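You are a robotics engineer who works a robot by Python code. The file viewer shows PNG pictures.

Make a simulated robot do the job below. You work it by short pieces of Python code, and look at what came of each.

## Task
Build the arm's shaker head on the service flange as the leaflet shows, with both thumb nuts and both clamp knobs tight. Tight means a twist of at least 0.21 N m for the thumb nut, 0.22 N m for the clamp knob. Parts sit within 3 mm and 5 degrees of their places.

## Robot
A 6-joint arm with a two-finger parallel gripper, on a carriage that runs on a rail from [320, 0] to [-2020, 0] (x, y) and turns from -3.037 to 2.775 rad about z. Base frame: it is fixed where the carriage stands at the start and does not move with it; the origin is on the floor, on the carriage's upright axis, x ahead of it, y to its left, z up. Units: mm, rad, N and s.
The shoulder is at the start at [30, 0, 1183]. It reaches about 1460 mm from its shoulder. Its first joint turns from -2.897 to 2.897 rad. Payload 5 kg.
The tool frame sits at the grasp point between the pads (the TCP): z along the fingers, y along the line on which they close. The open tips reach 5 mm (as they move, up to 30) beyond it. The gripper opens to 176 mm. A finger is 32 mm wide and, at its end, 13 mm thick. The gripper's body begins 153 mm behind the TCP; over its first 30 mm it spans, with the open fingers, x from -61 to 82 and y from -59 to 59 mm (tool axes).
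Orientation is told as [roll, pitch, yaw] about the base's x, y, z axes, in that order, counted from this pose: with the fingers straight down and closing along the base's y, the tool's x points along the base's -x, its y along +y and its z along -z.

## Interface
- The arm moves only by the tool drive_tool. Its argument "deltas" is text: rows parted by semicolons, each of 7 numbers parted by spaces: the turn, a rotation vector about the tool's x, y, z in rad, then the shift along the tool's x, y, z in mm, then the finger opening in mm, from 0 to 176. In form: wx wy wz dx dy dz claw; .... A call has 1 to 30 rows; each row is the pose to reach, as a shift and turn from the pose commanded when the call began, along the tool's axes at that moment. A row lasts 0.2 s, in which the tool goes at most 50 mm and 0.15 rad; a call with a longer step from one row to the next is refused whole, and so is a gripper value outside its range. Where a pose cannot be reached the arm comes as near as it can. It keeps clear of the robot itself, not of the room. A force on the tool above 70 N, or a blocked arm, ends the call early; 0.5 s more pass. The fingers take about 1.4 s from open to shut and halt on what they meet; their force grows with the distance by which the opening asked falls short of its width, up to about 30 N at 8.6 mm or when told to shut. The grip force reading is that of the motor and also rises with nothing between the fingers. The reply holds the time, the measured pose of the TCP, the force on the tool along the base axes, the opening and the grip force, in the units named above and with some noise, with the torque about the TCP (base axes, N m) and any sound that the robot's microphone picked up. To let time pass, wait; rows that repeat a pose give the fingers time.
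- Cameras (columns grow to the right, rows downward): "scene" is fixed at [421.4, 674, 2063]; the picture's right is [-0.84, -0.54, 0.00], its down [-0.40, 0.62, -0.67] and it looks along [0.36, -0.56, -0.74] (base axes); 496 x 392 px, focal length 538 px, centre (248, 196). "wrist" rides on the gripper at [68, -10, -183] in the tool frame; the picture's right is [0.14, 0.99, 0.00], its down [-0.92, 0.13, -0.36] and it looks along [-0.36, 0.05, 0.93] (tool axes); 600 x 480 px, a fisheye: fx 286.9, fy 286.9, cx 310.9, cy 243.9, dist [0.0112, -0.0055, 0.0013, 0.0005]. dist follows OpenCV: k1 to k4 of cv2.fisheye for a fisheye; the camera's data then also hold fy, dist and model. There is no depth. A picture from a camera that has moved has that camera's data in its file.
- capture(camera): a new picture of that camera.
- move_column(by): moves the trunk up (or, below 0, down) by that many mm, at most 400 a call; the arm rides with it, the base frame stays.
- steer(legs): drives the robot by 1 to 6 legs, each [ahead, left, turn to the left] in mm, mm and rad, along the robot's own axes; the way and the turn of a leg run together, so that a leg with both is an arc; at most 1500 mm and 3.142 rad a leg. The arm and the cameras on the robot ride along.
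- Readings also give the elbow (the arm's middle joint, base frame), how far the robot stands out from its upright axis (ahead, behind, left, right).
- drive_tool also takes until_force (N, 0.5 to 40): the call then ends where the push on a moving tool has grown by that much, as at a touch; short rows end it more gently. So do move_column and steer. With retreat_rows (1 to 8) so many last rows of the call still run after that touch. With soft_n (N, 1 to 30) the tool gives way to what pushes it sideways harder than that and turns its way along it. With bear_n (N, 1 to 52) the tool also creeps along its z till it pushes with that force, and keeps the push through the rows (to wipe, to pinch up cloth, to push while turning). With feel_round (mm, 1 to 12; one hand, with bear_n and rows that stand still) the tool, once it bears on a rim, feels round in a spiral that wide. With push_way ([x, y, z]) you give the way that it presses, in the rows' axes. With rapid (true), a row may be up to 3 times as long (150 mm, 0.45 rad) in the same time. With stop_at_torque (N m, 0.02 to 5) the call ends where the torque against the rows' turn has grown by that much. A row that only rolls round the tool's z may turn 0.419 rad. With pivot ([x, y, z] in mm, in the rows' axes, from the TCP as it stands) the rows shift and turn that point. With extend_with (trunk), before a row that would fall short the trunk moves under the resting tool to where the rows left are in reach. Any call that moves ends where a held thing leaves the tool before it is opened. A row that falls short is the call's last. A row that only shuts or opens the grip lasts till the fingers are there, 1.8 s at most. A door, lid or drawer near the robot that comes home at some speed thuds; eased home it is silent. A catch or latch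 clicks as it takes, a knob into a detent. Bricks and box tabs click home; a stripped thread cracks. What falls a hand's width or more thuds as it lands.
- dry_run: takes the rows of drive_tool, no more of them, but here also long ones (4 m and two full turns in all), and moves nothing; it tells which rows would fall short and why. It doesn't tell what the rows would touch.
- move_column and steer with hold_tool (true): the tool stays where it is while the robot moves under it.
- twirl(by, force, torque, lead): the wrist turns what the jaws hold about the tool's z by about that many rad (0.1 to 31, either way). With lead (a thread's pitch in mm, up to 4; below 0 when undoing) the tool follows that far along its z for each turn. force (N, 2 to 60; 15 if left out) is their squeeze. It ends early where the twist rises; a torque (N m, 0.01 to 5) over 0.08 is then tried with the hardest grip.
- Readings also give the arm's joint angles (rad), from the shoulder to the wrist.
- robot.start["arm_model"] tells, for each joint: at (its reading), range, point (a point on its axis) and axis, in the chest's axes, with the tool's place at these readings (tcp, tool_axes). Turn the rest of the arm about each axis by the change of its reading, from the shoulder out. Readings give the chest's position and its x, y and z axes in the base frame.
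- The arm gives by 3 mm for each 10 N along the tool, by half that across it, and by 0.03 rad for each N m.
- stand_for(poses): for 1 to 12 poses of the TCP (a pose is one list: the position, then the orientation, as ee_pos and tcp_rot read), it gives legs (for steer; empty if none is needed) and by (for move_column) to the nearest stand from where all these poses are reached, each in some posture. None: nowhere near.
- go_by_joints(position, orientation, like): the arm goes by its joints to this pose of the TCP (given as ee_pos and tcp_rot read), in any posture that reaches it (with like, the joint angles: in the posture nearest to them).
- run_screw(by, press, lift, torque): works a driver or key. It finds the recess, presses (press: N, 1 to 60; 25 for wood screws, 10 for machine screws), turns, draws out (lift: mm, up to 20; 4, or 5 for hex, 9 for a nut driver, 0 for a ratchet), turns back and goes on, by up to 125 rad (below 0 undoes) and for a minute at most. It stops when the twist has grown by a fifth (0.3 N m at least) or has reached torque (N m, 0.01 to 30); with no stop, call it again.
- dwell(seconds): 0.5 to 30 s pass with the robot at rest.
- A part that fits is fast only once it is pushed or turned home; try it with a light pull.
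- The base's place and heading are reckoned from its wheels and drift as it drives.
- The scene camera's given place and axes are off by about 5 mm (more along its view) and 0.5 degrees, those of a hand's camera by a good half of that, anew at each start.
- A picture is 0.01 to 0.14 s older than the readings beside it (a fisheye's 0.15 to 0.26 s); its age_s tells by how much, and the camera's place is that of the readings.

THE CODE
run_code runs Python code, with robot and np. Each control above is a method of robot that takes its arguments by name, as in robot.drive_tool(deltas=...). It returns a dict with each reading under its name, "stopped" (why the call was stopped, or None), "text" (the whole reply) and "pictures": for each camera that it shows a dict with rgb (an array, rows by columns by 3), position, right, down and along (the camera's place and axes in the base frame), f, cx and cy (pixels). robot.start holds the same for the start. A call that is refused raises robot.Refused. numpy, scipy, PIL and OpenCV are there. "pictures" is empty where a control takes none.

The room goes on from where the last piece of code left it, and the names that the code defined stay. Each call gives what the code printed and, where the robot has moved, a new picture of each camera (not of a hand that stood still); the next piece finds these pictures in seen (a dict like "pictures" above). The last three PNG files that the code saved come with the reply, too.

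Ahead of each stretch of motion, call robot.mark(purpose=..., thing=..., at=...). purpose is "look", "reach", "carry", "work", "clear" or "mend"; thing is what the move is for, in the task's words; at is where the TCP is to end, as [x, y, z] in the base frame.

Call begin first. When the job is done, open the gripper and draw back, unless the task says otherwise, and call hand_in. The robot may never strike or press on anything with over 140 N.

Request:
begin()

```text
The code runs in /workdir/runs/start0.
clock: 0.0
ee_pos: [589.0, -476.8, 1097.3]
tcp_rot: [-0.001, 0.001, -0.001]
contact_force: [0.0, -0.4, -0.3]
torque: [0.03, 0.0, -0.02]
gripper_width: 175.7
grasp_force: 0.0
joint angles: [0.707, 0.522, 0.0, 1.813, 0.0, 0.806, -0.707]
elbow: [306.6, -238.1, 1722.8]
trunk travel left (down, up): [-150.0, 200.0]
robot x, y, heading: [1.5, -0.3, -0.002]
stands out: [660.0, 2250.0, 353.0, 596.0]
chest position: [-0.7, -0.2, 1182.7]
chest axes: [[1.0, 0.0, 0.0], [0.0, 1.0, 0.0], [0.0, 0.0, 1.0]]
at 0 s; pictures: scene, wrist
```

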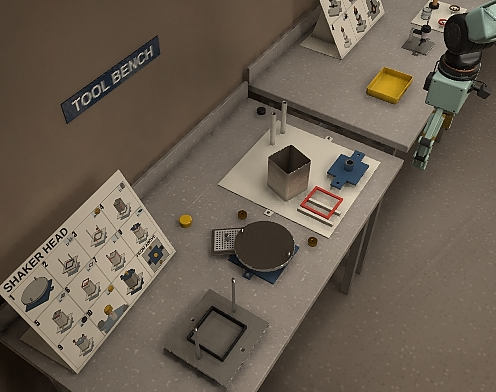

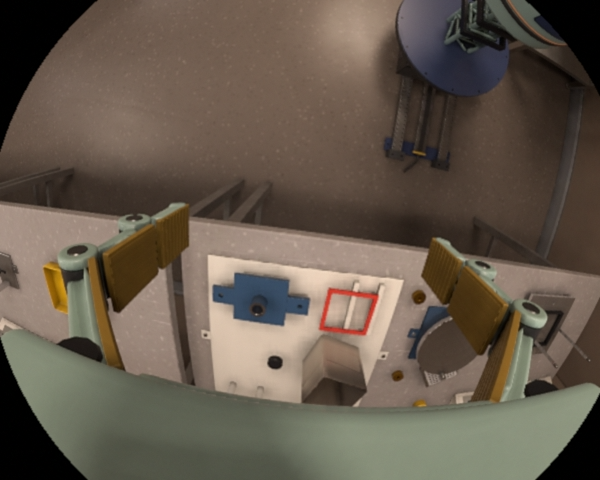

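```python
from PIL import Image
import cv2, os
print(os.getcwd())
S=robot.start
print(S.keys())
for k,v in S['pictures'].items():
    print(k,{a:(b if a!='rgb' else b.shape) for a,b in v.items()})
print(S['arm_model'])
def up(img,box,s,name):
    im=Image.fromarray(img).crop(box)
    im=im.resize((int(im.width*s),int(im.height*s)),Image.LANCZOS)
    im.save(name)
sc=S['pictures']['scene']['rgb']
up(sc,(0,160,190,380),6,'a.png')
up(sc,(150,80,400,392),4,'b.png')
up(S['pictures']['wrist']['rgb'],(180,230,600,420),3,'c.png')
```

```text
/workdir/runs/start0
dict_keys(['stopped', 'text', 'clock', 'ee_pos', 'tcp_rot', 'contact_force', 'torque', 'gripper_width', 'grasp_force', 'joint angles', 'elbow', 'trunk travel left (down, up)', 'robot x, y, heading', 'stands out', 'chest position', 'chest axes', 'pictures', 'arm_model'])
scene {'position': array([ 421.4,  674. , 2063. ]), 'right': array([-0.8392, -0.5438,  0.    ]), 'down': array([-0.4037,  0.623 , -0.67  ]), 'along': array([ 0.3643, -0.5623, -0.7424]), 'f': 538.5, 'cx': 248.0, 'cy': 196.0, 'age_s': 0.028, 'rgb': (392, 496, 3)}
wrist {'position': array([ 521. , -486.3, 1280.4]), 'right': array([-1.370e-01,  9.906e-01, -9.000e-04]), 'down': array([0.9231, 0.1279, 0.3626]), 'along': array([ 0.3593,  0.0489, -0.9319]), 'f': 286.9, 'cx': 310.9, 'cy': 243.9, 'fy': 286.9, 'dist': array([ 0.0112, -0.0055,  0.0013,  0.0005]), 'model': 'fisheye', 'age_s': 0.214, 'rgb': (480, 600, 3)}
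{'at': [0.70616, 0.5222, 0.0, 1.81375, 0.0, 0.80547, -0.70616], 'range': [[-2.86234, 2.86234], [-1.46608, 2.05949], [0.0, 0.0], [0.03491, 2.56563], [-2.86234, 2.86234], [-2.00713, 2.00713], [-3.00197, 3.00197]], 'point': [[30.0, 0.0, -178.0], [30.0, 0.0, 0.0], [104.0, -63.1, 168.9], [306.2, -235.6, 540.5], [412.6, -326.3, 468.7], [588.1, -476.0, 247.2], [588.1, -476.0, 177.2]], 'axis': [[0.0, 0.0, -1.0], [0.6489, 0.7609, 0.0], [0.0, 0.0, 0.0], [0.6489, 0.7609, 0.0], [0.5488, -0.468, -0.6927], [0.6489, 0.7609, 0.0], [0.0, 0.0, -1.0]], 'slides': [False, False, False, False, False, False, False], 'tcp': [588.1, -476.0, -85.8], 'tool_axes': [[-1.0, -0.0001, 0.0], [-0.0001, 1.0, 0.0], [0.0, 0.0, -1.0]]}
at 0 s; pictures: a.png, b.png, c.png
```

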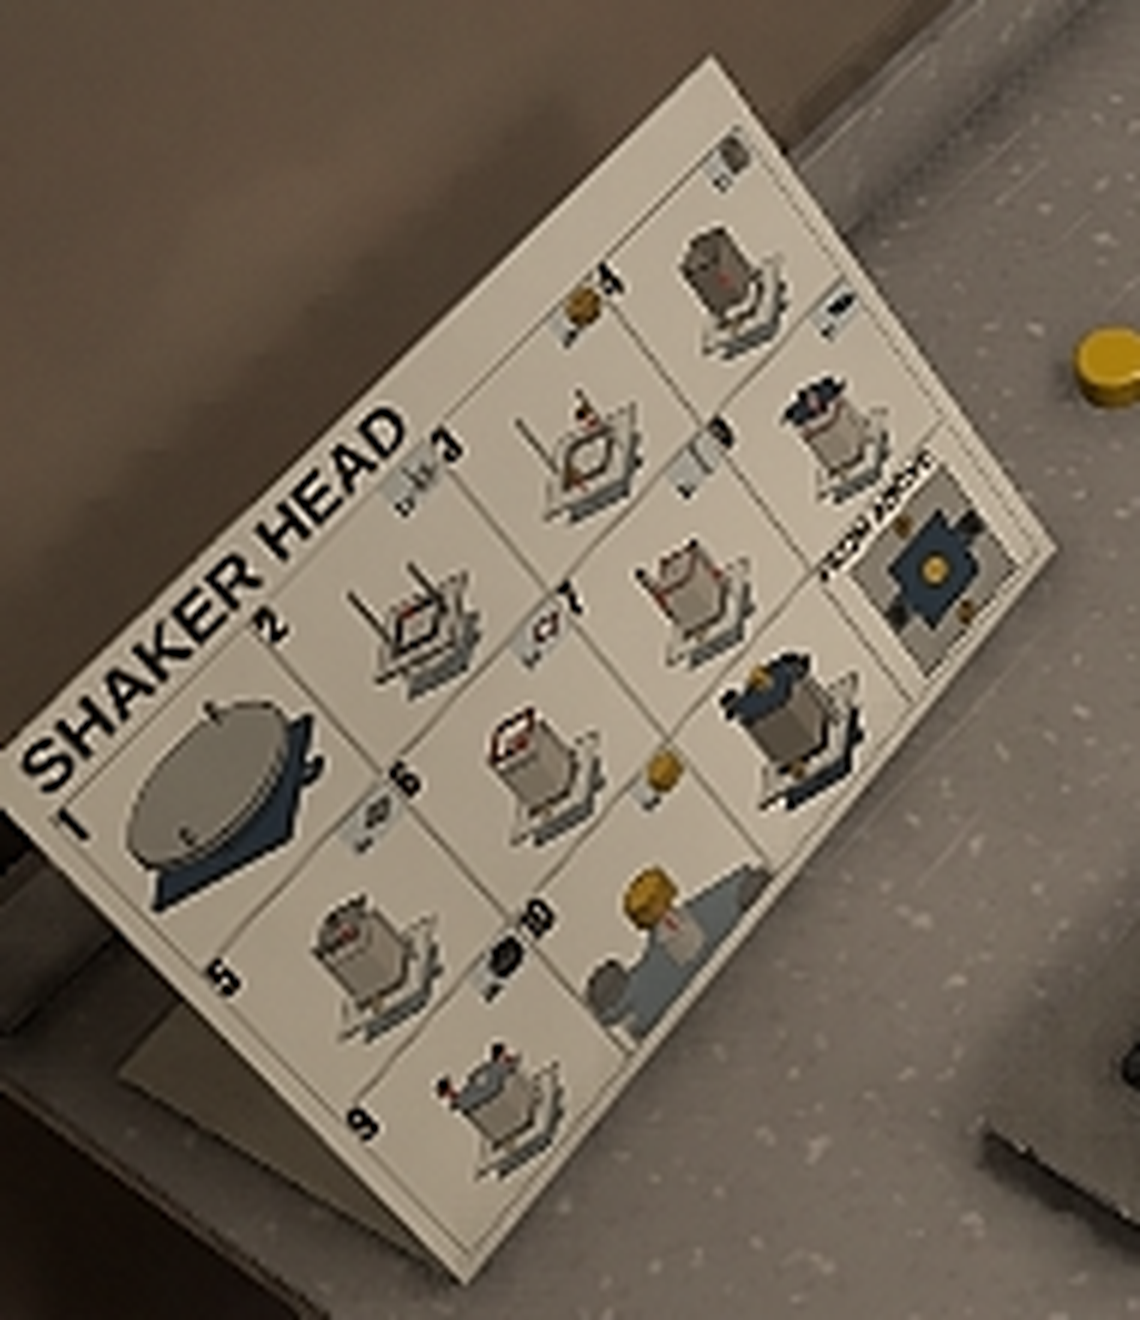

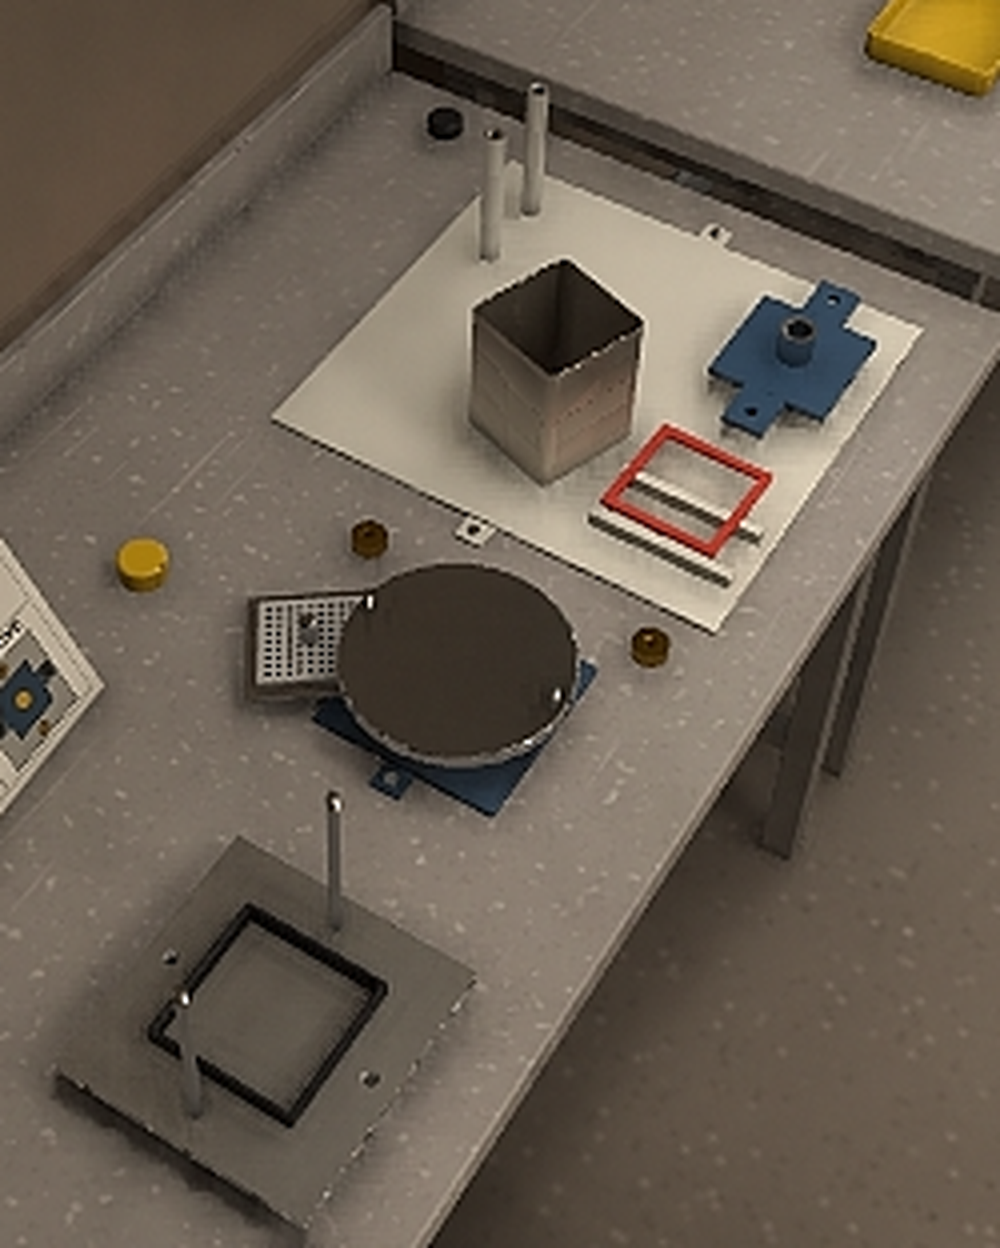

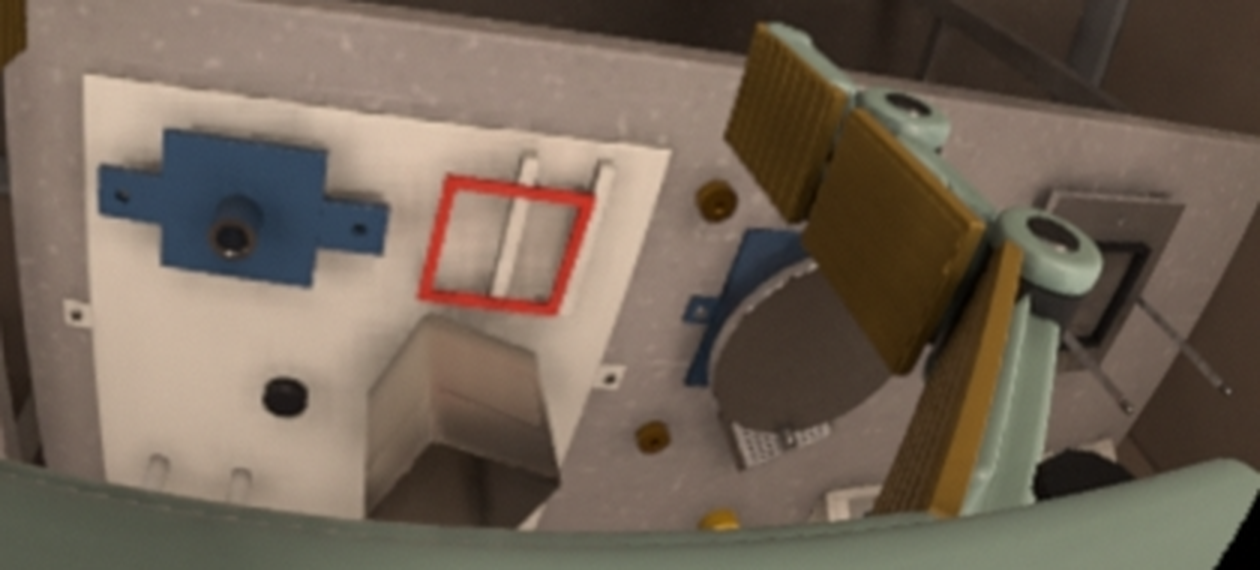

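```python
from scipy.spatial.transform import Rotation as Rot
def cap(cam,n=1):
    ims=[];p=None
    for i in range(n):
        r=robot.capture(camera=cam); p=r['pictures'][cam]; ims.append(p['rgb'].astype(np.float32))
    p=dict(p); p['rgbf']=np.mean(ims,0); p['rgb']=np.clip(p['rgbf']+.5,0,255).astype(np.uint8); return p
def ray(p,u,v):
    if p.get('model')=='fisheye':
        x=(u-p['cx'])/p['f']; y=(v-p['cy'])/p['fy']; td=np.hypot(x,y); k=p['dist']; t=td
        for i in range(20):
            t=t-(t*(1+k[0]*t**2+k[1]*t**4+k[2]*t**6+k[3]*t**8)-td)/(1+3*k[0]*t**2+5*k[1]*t**4+7*k[2]*t**6+9*k[3]*t**8)
        s=np.sin(t)/max(td,1e-9); d=np.array([x*s,y*s,np.cos(t)])
    else:
        d=np.array([(u-p['cx'])/p['f'],(v-p['cy'])/p['f'],1.]); d/=np.linalg.norm(d)
    return d[0]*np.array(p['right'])+d[1]*np.array(p['down'])+d[2]*np.array(p['along'])
def proj(p,X):
    X=np.asarray(X,float); D=X-np.array(p['position'])
    x=D@np.array(p['right']); y=D@np.array(p['down']); z=D@np.array(p['along'])
    if p.get('model')=='fisheye':
        r=np.hypot(x,y); t=np.arctan2(r,z); k=p['dist']; td=t*(1+k[0]*t**2+k[1]*t**4+k[2]*t**6+k[3]*t**8)
        s=td/np.maximum(r,1e-9)
        return np.stack([p['cx']+p['f']*x*s,p['cy']+p['fy']*y*s],-1)
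    return np.stack([p['cx']+p['f']*x/z,p['cy']+p['f']*y/z],-1)
def onz(p,u,v,z):
    d=ray(p,u,v); o=np.array(p['position']); return o+d*(z-o[2])/d[2]
def tri(*obs):
    A=np.zeros((3,3));b=np.zeros(3)
    for p,u,v in obs:
        d=ray(p,u,v); d=d/np.linalg.norm(d); M=np.eye(3)-np.outer(d,d); A+=M; b+=M@np.array(p['position'])
    X=np.linalg.solve(A,b)
    return X,[np.round(proj(p,X)-[u,v],1) for p,u,v in obs]
def plane_view(p,o,ex,ey,w,h,res,name=None,gain=1.0):
    gx,gy=np.meshgrid(np.arange(int(w/res))*res,np.arange(int(h/res))*res)
    X=np.array(o,float)+gx[...,None]*np.array(ex,float)+gy[...,None]*np.array(ey,float)
    uv=proj(p,X).astype(np.float32)
    src=p.get('rgbf',p['rgb']).astype(np.float32)
    im=cv2.remap(src,uv[...,0],uv[...,1],cv2.INTER_CUBIC)
    im=np.clip(im*gain,0,255).astype(np.uint8)
    if name: Image.fromarray(im).save(name)
    return im
SC=cap('scene',12); W0=cap('wrist',8)
print(SC['position'],W0['position'])
up(SC['rgb'],(0,160,190,380),6,'a.png')
up(SC['rgb'],(150,80,400,392),4,'b.png')
# triangulate
def B(x,y): return (150+x/4-.5,80+y/4-.5)
def C(x,y): return (180+x/3-.5,230+y/3-.5)
for n,b,c in [('mat corner near-left',(716,632),(670,151)),('mat corner near right',(922,328),(84,74)),('nut1',(650,641),(716,203)),('nut2',(369,532),(653,439)),('tab',(473,529),(609,379)),('tab2',(714,233),(77,314)),('lid neck',(797,329),(232,239)),('lid hole',(751,411),(359,230)),('lid hole2',(833,300),(122,196)),('rod1',(334,797),(1128,409)),('rod2',(185,996),(1228,390)),('gask',(771,477),(448,175)),('gask2',(714,556),(594,196))]:
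    print(n,tri((SC,*B(*b)),(W0,*C(*c))))
```

```text
[ 421.4  674.  2063. ] [ 521.  -486.3 1280.4]
mat corner near-left (array([ 753.23378063, -272.51246045,  802.29488982]), [array([-0.4, -0.5]), array([ 0.3, -1. ])])
mat corner near right (array([ 754.06683073, -653.27852771,  800.56633186]), [array([0.1, 0.1]), array([-0.1,  0.1])])
nut1 (array([ 785.97364858, -231.75661456,  810.9346323 ]), [array([-0.1, -0.1]), array([ 0.1, -0.2])])
nut2 (array([1014.53643286, -206.7567515 ,  811.11708992]), [array([0.1, 0.1]), array([-0. ,  0.1])])
tab (array([ 954.96290811, -260.23589144,  801.9643745 ]), [array([-0.1, -0.3]), array([ 0.2, -0.5])])
tab2 (array([ 956.16478333, -667.29807261,  798.095102  ]), [array([0. , 0.1]), array([-0. ,  0.1])])
lid neck (array([ 824.66782934, -543.37638657,  852.64841873]), [array([-0. , -0.1]), array([ 0.1, -0.2])])
lid hole (array([ 823.92007391, -466.9312343 ,  825.38074538]), [array([-0.1, -0.2]), array([ 0.1, -0.3])])
lid hole2 (array([ 824.602806  , -620.5793699 ,  823.53716026]), [array([-0.1, -0.2]), array([ 0.2, -0.3])])
rod1 (array([842.57569845,  92.81451146, 977.18952493]), [array([-0.7, -1. ]), array([ 0.4, -1.3])])
rod2 (array([840.30786697, 246.27854837, 978.07672424]), [array([-1.2, -1.6]), array([ 0.6, -1.8])])
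gask (array([ 780.6422446 , -417.23898893,  819.17363009]), [array([ 0., -0.]), array([ 0., -0.])])
gask2 (array([ 782.2823195, -322.1706386,  820.3739695]), [array([-0.3, -0.4]), array([ 0.3, -0.8])])
at 0 s; pictures: a.png, b.png
```

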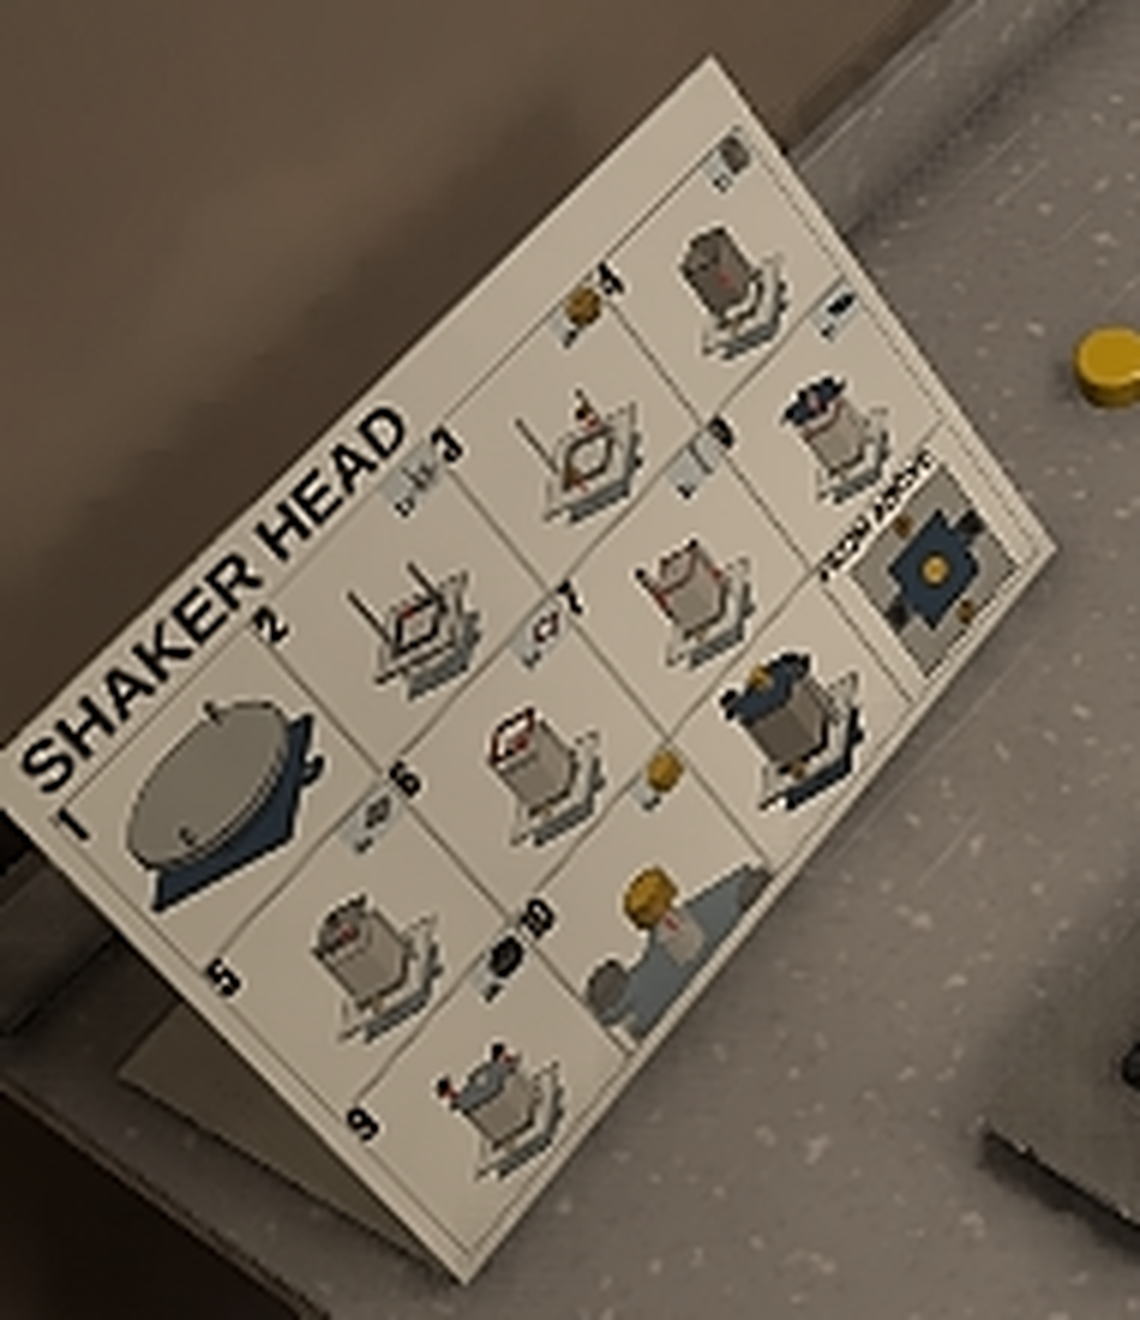

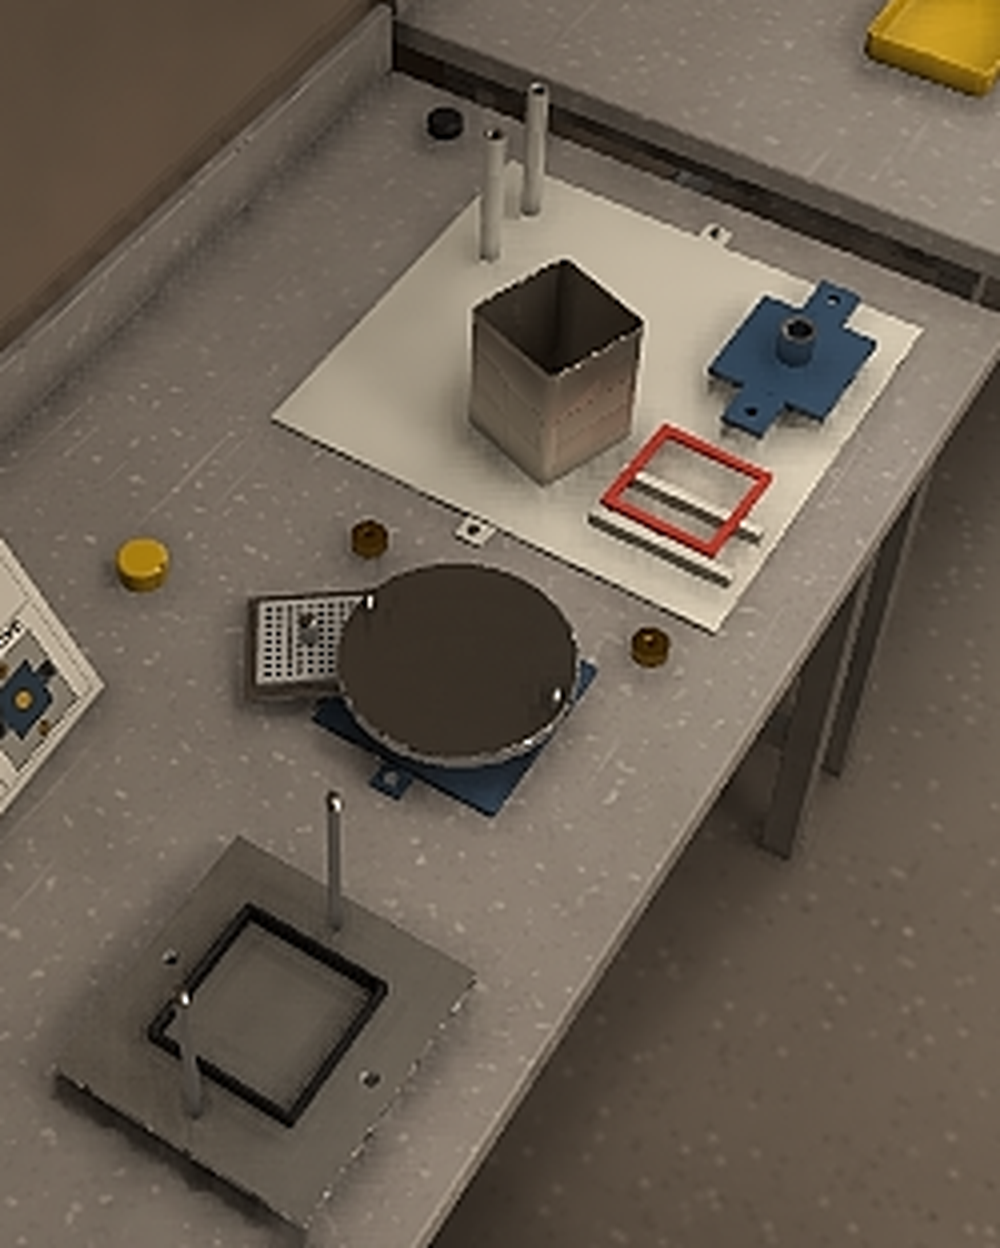

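```python
def A(x,y): return (x/6-.5,160+y/6-.5)
bl=onz(SC,*A(466,1283),802); br=onz(SC,*A(1057,548),802); print(bl,br,np.linalg.norm(bl-br))
ex=(br-bl)/np.linalg.norm(br-bl)
d=ray(SC,*A(711,56)); o=SC['position']; t=((br-o)@ex)/(d@ex); tr=o+t*d; print(tr,np.linalg.norm(tr-br))
ey=(br-tr)/np.linalg.norm(br-tr); Lw=np.linalg.norm(bl-br); Lh=np.linalg.norm(tr-br)
tl=tr-ex*Lw
LEAF=(tl,ex,ey,Lw,Lh)
plane_view(SC,tl-ex*10-ey*10,ex,ey,Lw+20,Lh+20,0.3,'a.png',1.3)
from PIL import ImageDraw
def top(p,x0,x1,y0,y1,z,res,name,gain=1.3,grid=50):
    # up = +x, left = +y
    im=plane_view(p,[x1,y1,z],[0,-1,0],[-1,0,0],y1-y0,x1-x0,res,None,gain)
    I=Image.fromarray(im); D=ImageDraw.Draw(I)
    if grid:
        for x in np.arange(np.ceil(x0/grid)*grid,x1,grid):
            v=(x1-x)/res; D.line([(0,v),(12,v)],fill=(0,255,0)); D.text((14,v-5),'%d'%x,fill=(0,255,0))
            for y in np.arange(np.ceil(y0/grid)*grid,y1,grid):
                u=(y1-y)/res; D.line([(u-2,v),(u+2,v)],fill=(0,255,0)); D.line([(u,v-2),(u,v+2)],fill=(0,255,0))
        for y in np.arange(np.ceil(y0/grid)*grid,y1,grid):
            u=(y1-y)/res; D.line([(u,0),(u,12)],fill=(0,255,0)); D.text((u-8,14),'%d'%y,fill=(0,255,0))
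    if name: I.save(name)
    return I
top(SC,650,1400,-750,450,800,0.8,'b.png')
```

```text
[1072.93681895  432.25191829  802.        ] [1099.50980525   11.60197068  802.        ] 421.4884364051092
[1250.46019031   21.13769638 1062.6374193 ] 301.34500684857426
at 0 s; pictures: a.png, b.png
```

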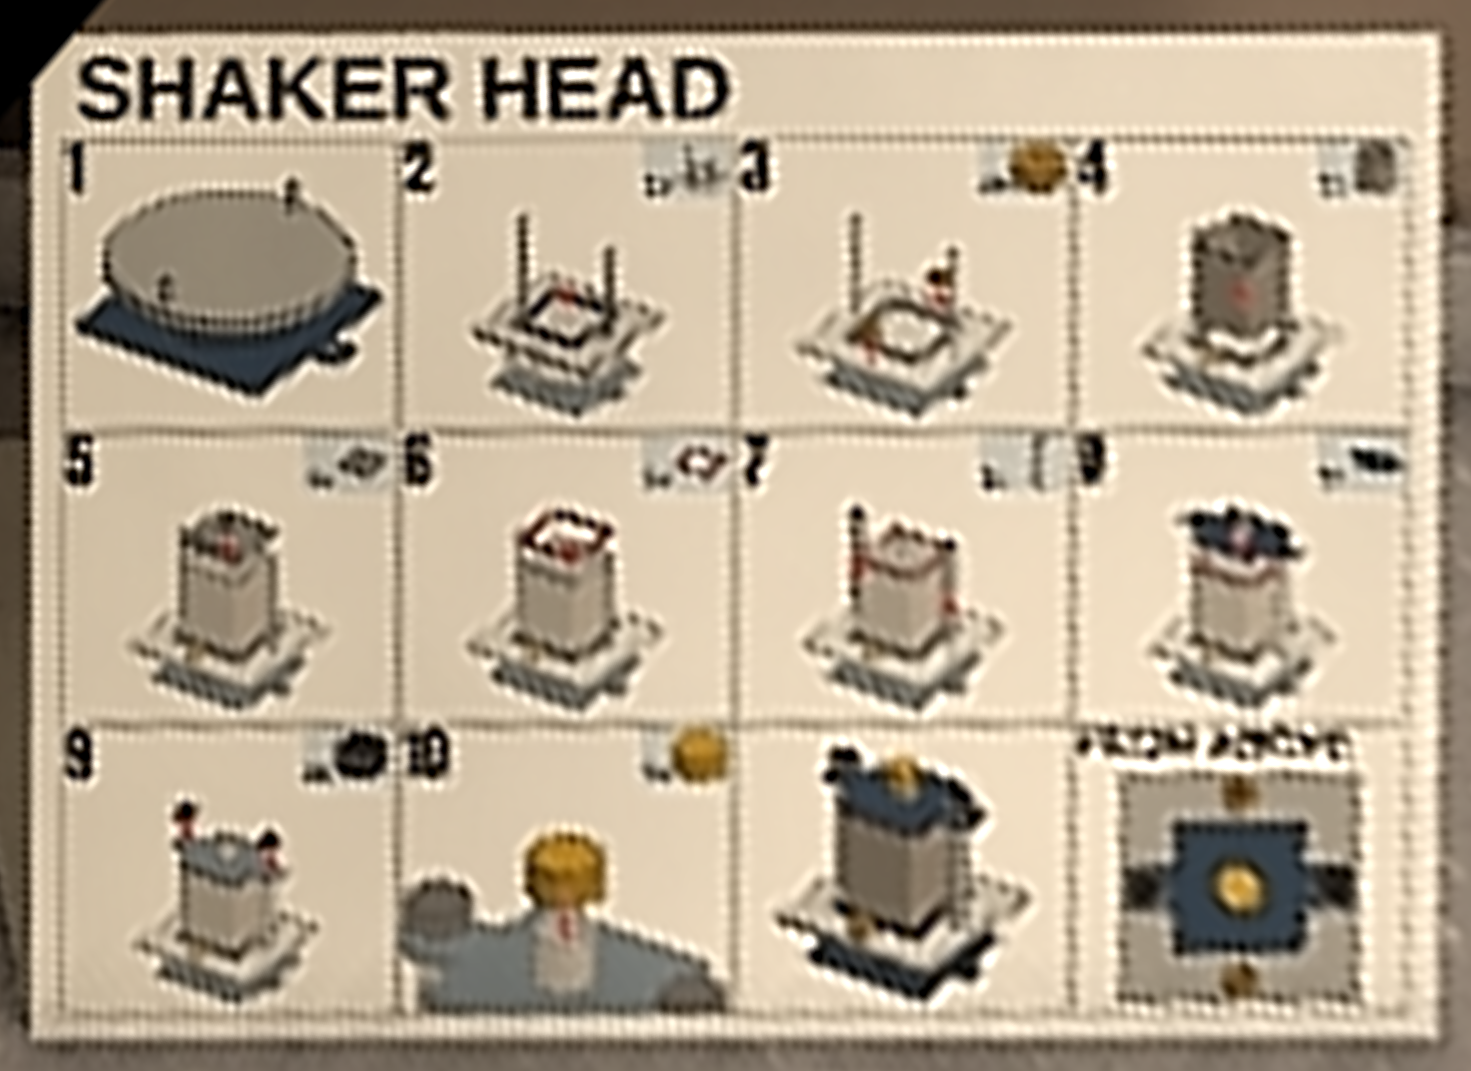

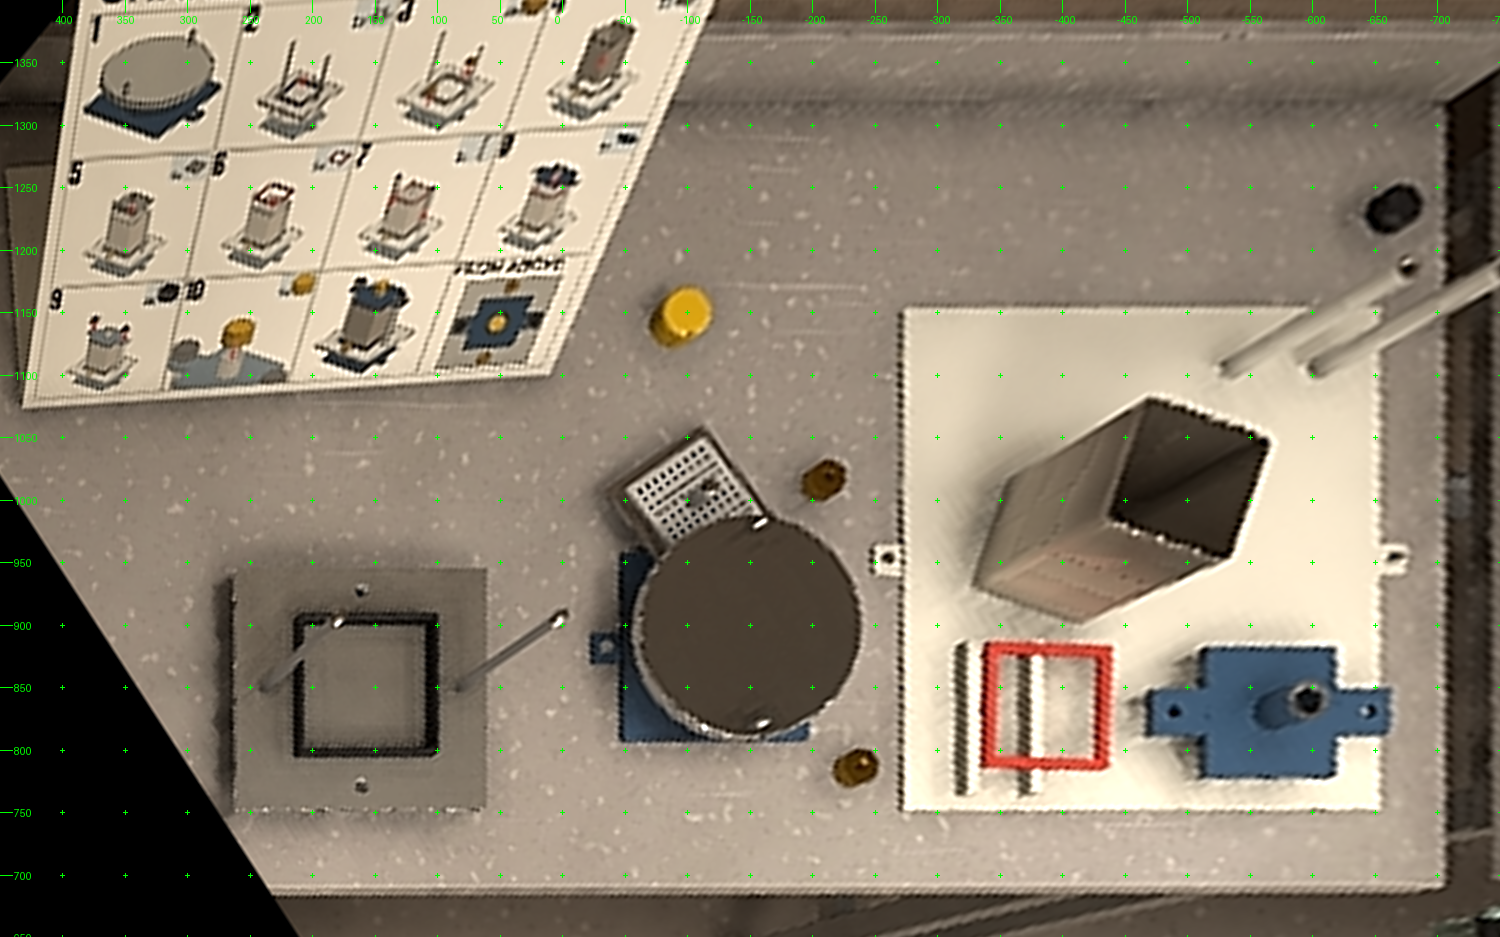

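```python
for n,b,c in [('bar1 near',(728,577),(604,165)),('bar2 near',(762,534),(529,157)),('bar2 far',(634,475),(498,293)),('gask far R',(666,425),(420,298)),('gask farL',(602,501),(557,315)),('can top near',(643,322),(425,445)),('can top L',(556,375),(558,484)),('stud far',(370,600),(783,425)),('sp1 base',(489,257),(240,473)),('sp2 base',(531,212),(159,461)),('plate c',(476,980),(1052,192)),('plate c2',(308,1232),(1184,205)),('plate hole',(371,1079),(1122,221)),('flange base',(597,668),(748,229)),('cap',(143,558),(719,527))]:
    print(n,tri((SC,*B(*b)),(W0,*C(*c))))
print('knob far',onz(SC,*B(444,119),818)); print('knob mat',onz(W0,*C(285,398),818))
print('disc',onz(W0,396,25,60),onz(W0,470,96,60))
poses=[[1225,-657,835,0,0,0],[1225,-657,950,0,0,0],[1100,-600,1080,0,0,0],[841,169,960,0,0,0],[880,-120,1200,0,0,0],[786,-232,830,0,0,0],[1135,-90,830,0,0,0]]
print(robot.stand_for(poses=poses))
```

```text
bar1 near (array([ 766.1097808 , -317.5293643 ,  809.75957263]), [array([-0.1, -0.1]), array([ 0.1, -0.3])])
bar2 near (array([ 763.84511754, -367.81993179,  812.2735551 ]), [array([-0.3, -0.3]), array([ 0.3, -0.7])])
bar2 far (array([ 872.79630218, -366.63748912,  812.69830439]), [array([0., 0.]), array([-0. ,  0.1])])
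gask far R (array([ 874.77465556, -419.98664658,  822.19438033]), [array([-0.1, -0.3]), array([ 0.2, -0.5])])
gask farL (array([ 879.09501645, -323.85226442,  821.36539954]), [array([-0.2, -0.4]), array([ 0.3, -0.7])])
can top near (array([ 902.9807871 , -414.28764618,  927.20097113]), [array([-0.3, -0.8]), array([ 0.7, -1.3])])
can top L (array([ 928.7102492 , -326.81345534,  930.65978652]), [array([-0.3, -0.9]), array([ 0.7, -1.3])])
stud far (array([ 958.54144996, -124.47498547,  852.05797486]), [array([0.2, 0.4]), array([-0.2,  0.4])])
sp1 base (array([1107.34936609, -535.59862765,  798.23254249]), [array([-0.1, -0.5]), array([ 0.4, -0.6])])
sp2 base (array([1105.89998744, -604.77690021,  800.02303375]), [array([-0.1, -0.6]), array([ 0.5, -0.6])])
plate c (array([750.43079122,  73.26824635, 816.81729287]), [array([-0.8, -0.8]), array([ 0.4, -1.2])])
plate c2 (array([748.64069453, 269.53236972, 823.53534312]), [array([-1.7, -1.8]), array([ 0.6, -2.1])])
plate hole (array([766.78997724, 171.52419263, 828.93054287]), [array([-1. , -1.1]), array([ 0.4, -1.4])])
flange base (array([ 809.26877883, -195.23413944,  802.63398799]), [array([-0.1, -0.2]), array([ 0.1, -0.3])])
cap (array([1144.09847554,  -93.74967243,  808.43173674]), [array([0.2, 0.3]), array([-0.1,  0.3])])
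knob far [1225.64897281 -651.09966344  818.        ]
knob mat [ 989.57407644 -503.52305048  818.        ]
disc [ -50.88574371 -199.86117077   60.        ] [180.88220599 192.85751884  60.        ]
{'stopped': None, 'text': 'legs: None\nby: None', 'legs': None, 'by': None, 'pictures': {}}
at 0 s; pictures: scene, wrist
```

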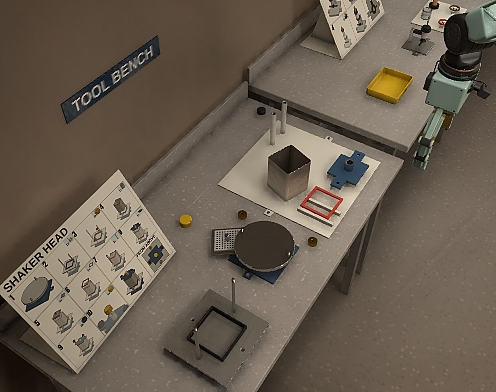

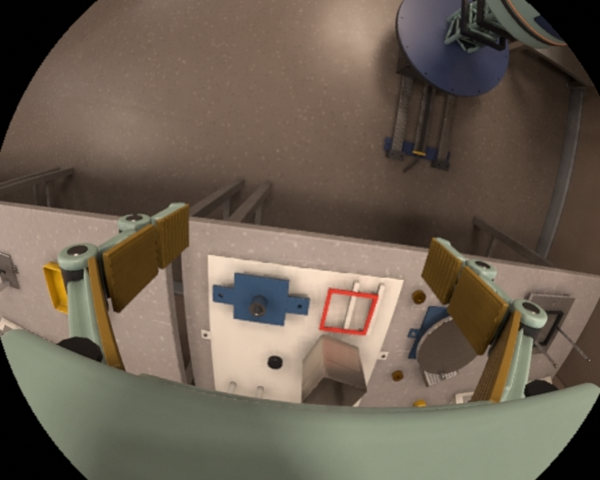

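```python
for p in poses+[[1225,-657,835,0,-0.15,0],[1225,-657,835,0,0.15,0],[1105,-605,920,0,0,0]]:
    r=robot.stand_for(poses=[p]); print(p,r['legs'],r['by'])
```

```text
[1225, -657, 835, 0, 0, 0] None None
[1225, -657, 950, 0, 0, 0] None None
[1100, -600, 1080, 0, 0, 0] [[315.7, 0.1, 0.0]] 100.0
[841, 169, 960, 0, 0, 0] [] 0.0
[880, -120, 1200, 0, 0, 0] [] 100.0
[786, -232, 830, 0, 0, 0] [] 0.0
[1135, -90, 830, 0, 0, 0] [[224.8, 0.0, 0.0]] 0.0
[1225, -657, 835, 0, -0.15, 0] [[315.7, 0.1, 0.0]] 0.0
[1225, -657, 835, 0, 0.15, 0] None None
[1105, -605, 920, 0, 0, 0] [[315.7, 0.1, 0.0]] 0.0
at 0 s; pictures: scene, wrist
```

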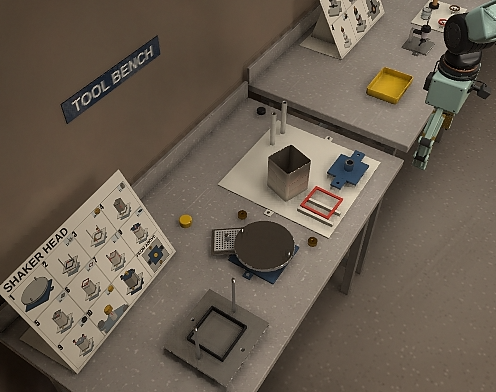

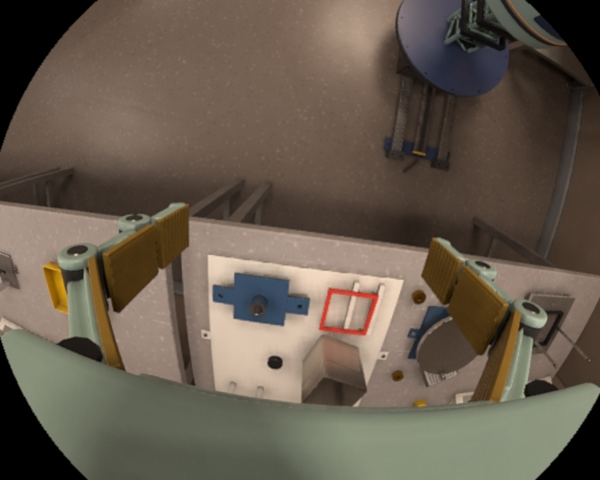

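```python
R0=np.diag([-1.,1,-1])
def Rrpy(rpy): return Rot.from_euler('xyz',rpy).as_matrix()@R0
def rpyR(R): return Rot.from_matrix(R@R0.T).as_euler('xyz')
ST={'r':robot.start,'claw':176.}
def upd(r,show=True):
    ST['r']=r
    if show:
        print('pos',r['ee_pos'],'rot',r['tcp_rot'],'F',r['contact_force'],'T',r['torque'],'w',r['gripper_width'],'gf',r['grasp_force'],'stopped',r['stopped'])
        extra=[l for l in r['text'].split('\n') if not l.startswith(('clock','ee_pos','tcp_rot','contact_force','torque:','gripper_width','grasp_force','elbow','trunk','robot x','stands','chest','stopped'))]
        print('   ',' | '.join(extra))
    return r
robot.mark(purpose='reach',thing='base plate of the shaker head',at=[841,169,965])
r=upd(robot.steer(legs=[[315,0,0]]))
print(r['text'])
W1=cap('wrist',6)
up(W1['rgb'],(60,60,600,420),2.5,'a.png')
```

```text
pos [901.6, -476.9, 1096.7] rot [0.0, 0.002, -0.006] F [-0.4, -0.6, -0.8] T [0.01, -0.04, -0.02] w 175.7 gf 0.1 stopped None
    joint angles: [0.705, 0.522, 0.0, 1.813, -0.002, 0.806, -0.705]
clock: 2.4
ee_pos: [901.6, -476.9, 1096.7]
tcp_rot: [0.0, 0.002, -0.006]
contact_force: [-0.4, -0.6, -0.8]
torque: [0.01, -0.04, -0.02]
gripper_width: 175.7
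grasp_force: 0.1
joint angles: [0.705, 0.522, 0.0, 1.813, -0.002, 0.806, -0.705]
elbow: [624.5, -234.7, 1720.8]
trunk travel left (down, up): [-150.0, 200.0]
robot x, y, heading: [315.6, -0.9, -0.007]
stands out: [660.0, 2566.0, 353.0, 596.0]
chest position: [316.0, 0.6, 1182.8]
chest axes: [[1.0, -0.003, 0.0], [0.003, 1.0, 0.0001], [0.0, -0.0001, 1.0]]
at 2 s; pictures: scene, wrist, a.png
```

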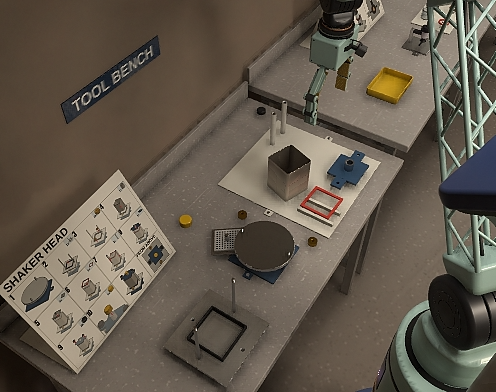

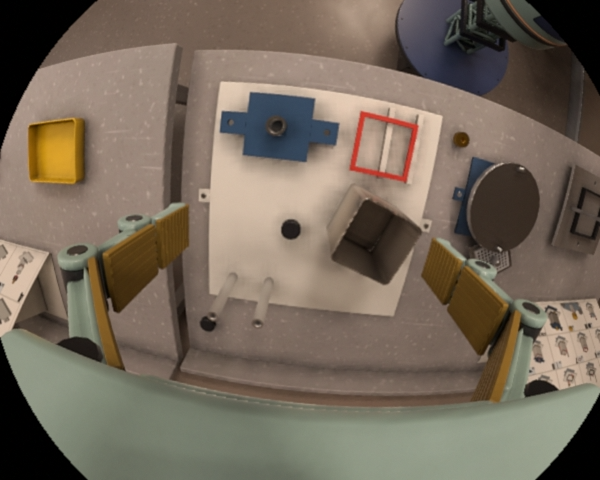

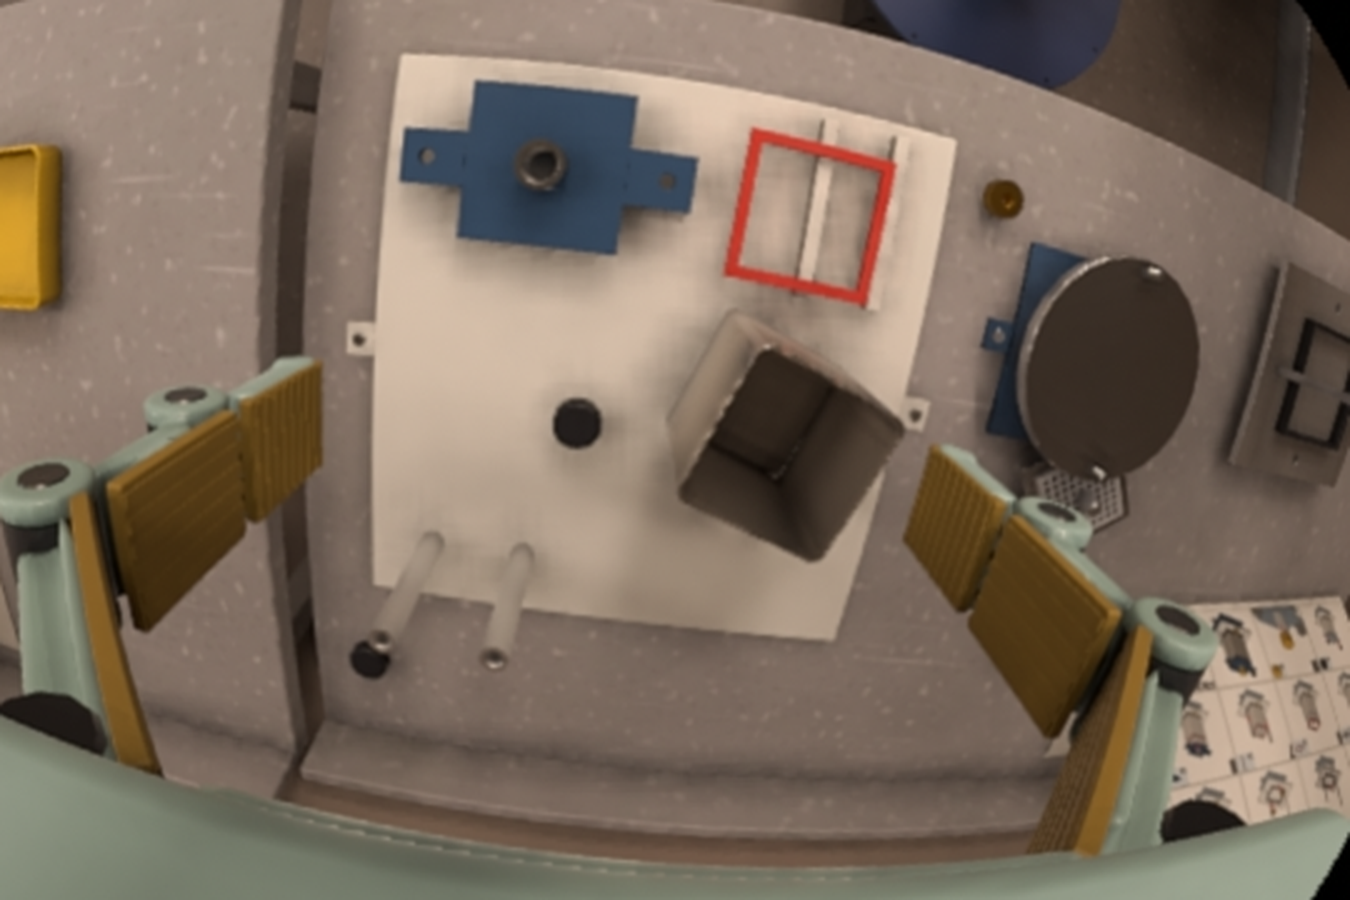

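```python
for i in range(4):
    r=robot.capture(camera='wrist'); p=r['pictures']['wrist']
    print([k for k in r.keys()] if i==0 else '', p['position'],p['right'],p['down'],p['along'])
print(r['text'])
def cur():
    r=ST['r']; return np.array(r['ee_pos'],float),Rrpy(r['tcp_rot'])
def rows_for(poses,base=None):
    p0,Rr=base if base is not None else cur()
    out=[]
    for p,R,c in poses:
        w=Rot.from_matrix(Rr.T@R).as_rotvec(); d=Rr.T@(np.array(p)-p0)
        out.append('%.5f %.5f %.5f %.2f %.2f %.2f %.1f'%(*w,*d,c))
    return '; '.join(out)
for tgt in ([1225,-655,900],[1225,-655,835],[1215,-650,835]):
    print(robot.dry_run(deltas=rows_for([(tgt,Rrpy([0,0,0]),60)]))['text'])
```

```text
['stopped', 'text', 'taken', 'pictures'] [ 834.8 -486.9 1281.2] [-1.341e-01  9.910e-01  2.000e-04] [0.9242 0.125  0.3608] [ 0.3575  0.0487 -0.9326]
 [ 834.8 -486.9 1281.2] [-1.341e-01  9.910e-01  2.000e-04] [0.9242 0.125  0.3608] [ 0.3575  0.0487 -0.9326]
 [ 834.8 -486.9 1281.2] [-1.341e-01  9.910e-01  2.000e-04] [0.9242 0.125  0.3608] [ 0.3575  0.0487 -0.9326]
 [ 834.8 -486.9 1281.2] [-1.341e-01  9.910e-01  2.000e-04] [0.9242 0.125  0.3608] [ 0.3575  0.0487 -0.9326]
taken
every row is in reach
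every row is in reach
every row is in reach
at 2 s; pictures: scene, wrist
```

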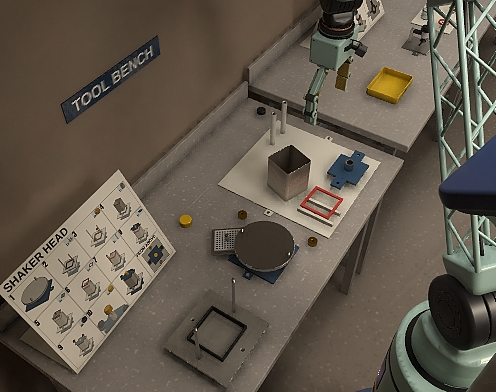

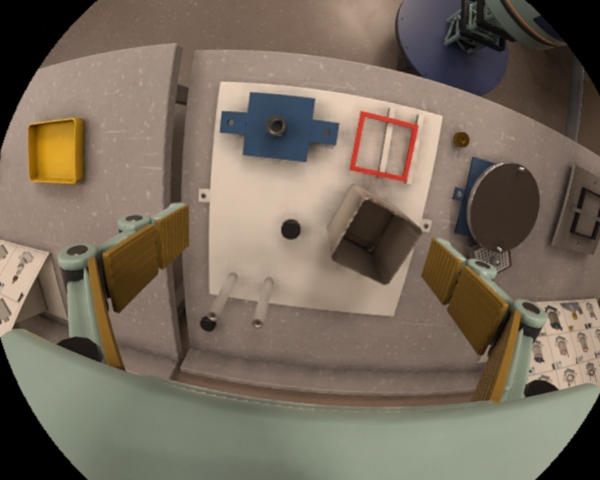

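```python
from scipy.spatial.transform import Slerp
from scipy.interpolate import PchipInterpolator
CAMT=np.array([68.,-10,-183]); 
def camR(p): return np.stack([p['right'],p['down'],p['along']],1)
RTC=R0.T@camR(W0)   # camera axes in tool
u_,s_,vt_=np.linalg.svd(RTC); RTC=u_@vt_
def tcp_from(p):
    R=camR(p)@RTC.T; u_,s_,vt_=np.linalg.svd(R); R=u_@vt_
    return np.array(p['position'])-R@CAMT,R
LOG=[]
def plan(wps,v=40,w=0.12,blend=60,base=None,claw0=None,nmin=2):
    """wps: list of (pos,rpy,claw). rounded corners, eased speed."""
    p0,Rr=base if base is not None else cur()
    c0=ST['claw'] if claw0 is None else claw0
    P=[np.r_[p0,np.zeros(3),c0]]
    e0=rpyR(Rr); P[0][3:6]=e0; 
    if 'yaw' in ST: P[0][5]+=2*np.pi*np.round((ST['yaw']-P[0][5])/(2*np.pi))
    for p,e,c in wps: P.append(np.r_[np.array(p,float),np.array(e,float),c])
    P=np.array(P); pts=[P[0]]
    for i in range(1,len(P)-1):
        l0=np.linalg.norm(P[i,:3]-P[i-1,:3]); l1=np.linalg.norm(P[i+1,:3]-P[i,:3])
        b=blend[i-1] if np.ndim(blend) else blend
        f0=min(b/max(l0,1e-6),0.5 if i>1 else 0.9); f1=min(b/max(l1,1e-6),0.5 if i<len(P)-2 else 0.9)
        a=P[i]+(P[i-1]-P[i])*f0; c=P[i]+(P[i+1]-P[i])*f1
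        for t in np.linspace(0,1,15): pts.append((1-t)**2*a+2*t*(1-t)*P[i]+t*t*c)
    pts.append(P[-1]); pts=np.array(pts); d=np.diff(pts,axis=0)
    cost=np.maximum.reduce([np.linalg.norm(d[:,:3],axis=1)/v,np.linalg.norm(d[:,3:6],axis=1)/w,np.abs(d[:,6])/40.])+1e-9
    s=np.r_[0,np.cumsum(cost)]; L=s[-1]
    ramp=min(2.5,max(L,0.5)); n=max(nmin,int(np.ceil(L+ramp)))
    tt=np.linspace(0,n,2001); vel=np.clip(np.minimum(tt,n-tt)/min(ramp,n/2),0,1); cs=np.cumsum(vel); cs=(cs-cs[0])/(cs[-1]-cs[0])*L
    si=np.interp(np.arange(1,n+1),tt,cs)
    Q=np.stack([np.interp(si,s,pts[:,k]) for k in range(7)],1)
    return [(q[:3],Rrpy(q[3:6]),q[6]) for q in Q],(p0,Rr)
def go(wps,v=40,w=0.12,blend=60,base=None,dry=False,show=True,**kw):
    poses,b=plan(wps,v,w,blend,base)
    assert len(poses)<=30,len(poses)
    rows=rows_for(poses,b)
    if dry: print(len(poses),robot.dry_run(deltas=rows)['text']); return
    r=robot.drive_tool(deltas=rows,**kw); ST['claw']=wps[-1][2]; ST['yaw']=wps[-1][1][2]
    upd(r,show)
    if 'wrist' in r['pictures']:
        p,R=tcp_from(r['pictures']['wrist']); LOG.append((r['ee_pos'],r['tcp_rot'],p,rpyR(R)))
        if show: print('    cam-tcp',np.round(p,1),np.round(rpyR(R),4))
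    return r
print(tcp_from(W1)[0],rpyR(tcp_from(W1)[1]))
r=go([([920,-125,1010],[0,0,0],176)])
W2=cap('wrist',6)
up(W2['rgb'],(150,60,480,400),4,'a.png')
```

```text
[ 902.4498249  -476.93953944 1098.0681065 ] [ 0.00084238  0.00207021 -0.00286374]
pos [921.0, -122.9, 1010.2] rot [-0.006, -0.002, 0.007] F [0.4, -0.3, 0.3] T [-0.05, -0.01, 0.03] w 175.7 gf 0.0 stopped None
    joint angles: [0.208, 0.468, 0.0, 2.204, -0.016, 0.466, -0.202] | joints allow a turn about the tool's z of: [3.142, -2.793]
at 5 s; pictures: scene, wrist, a.png
```

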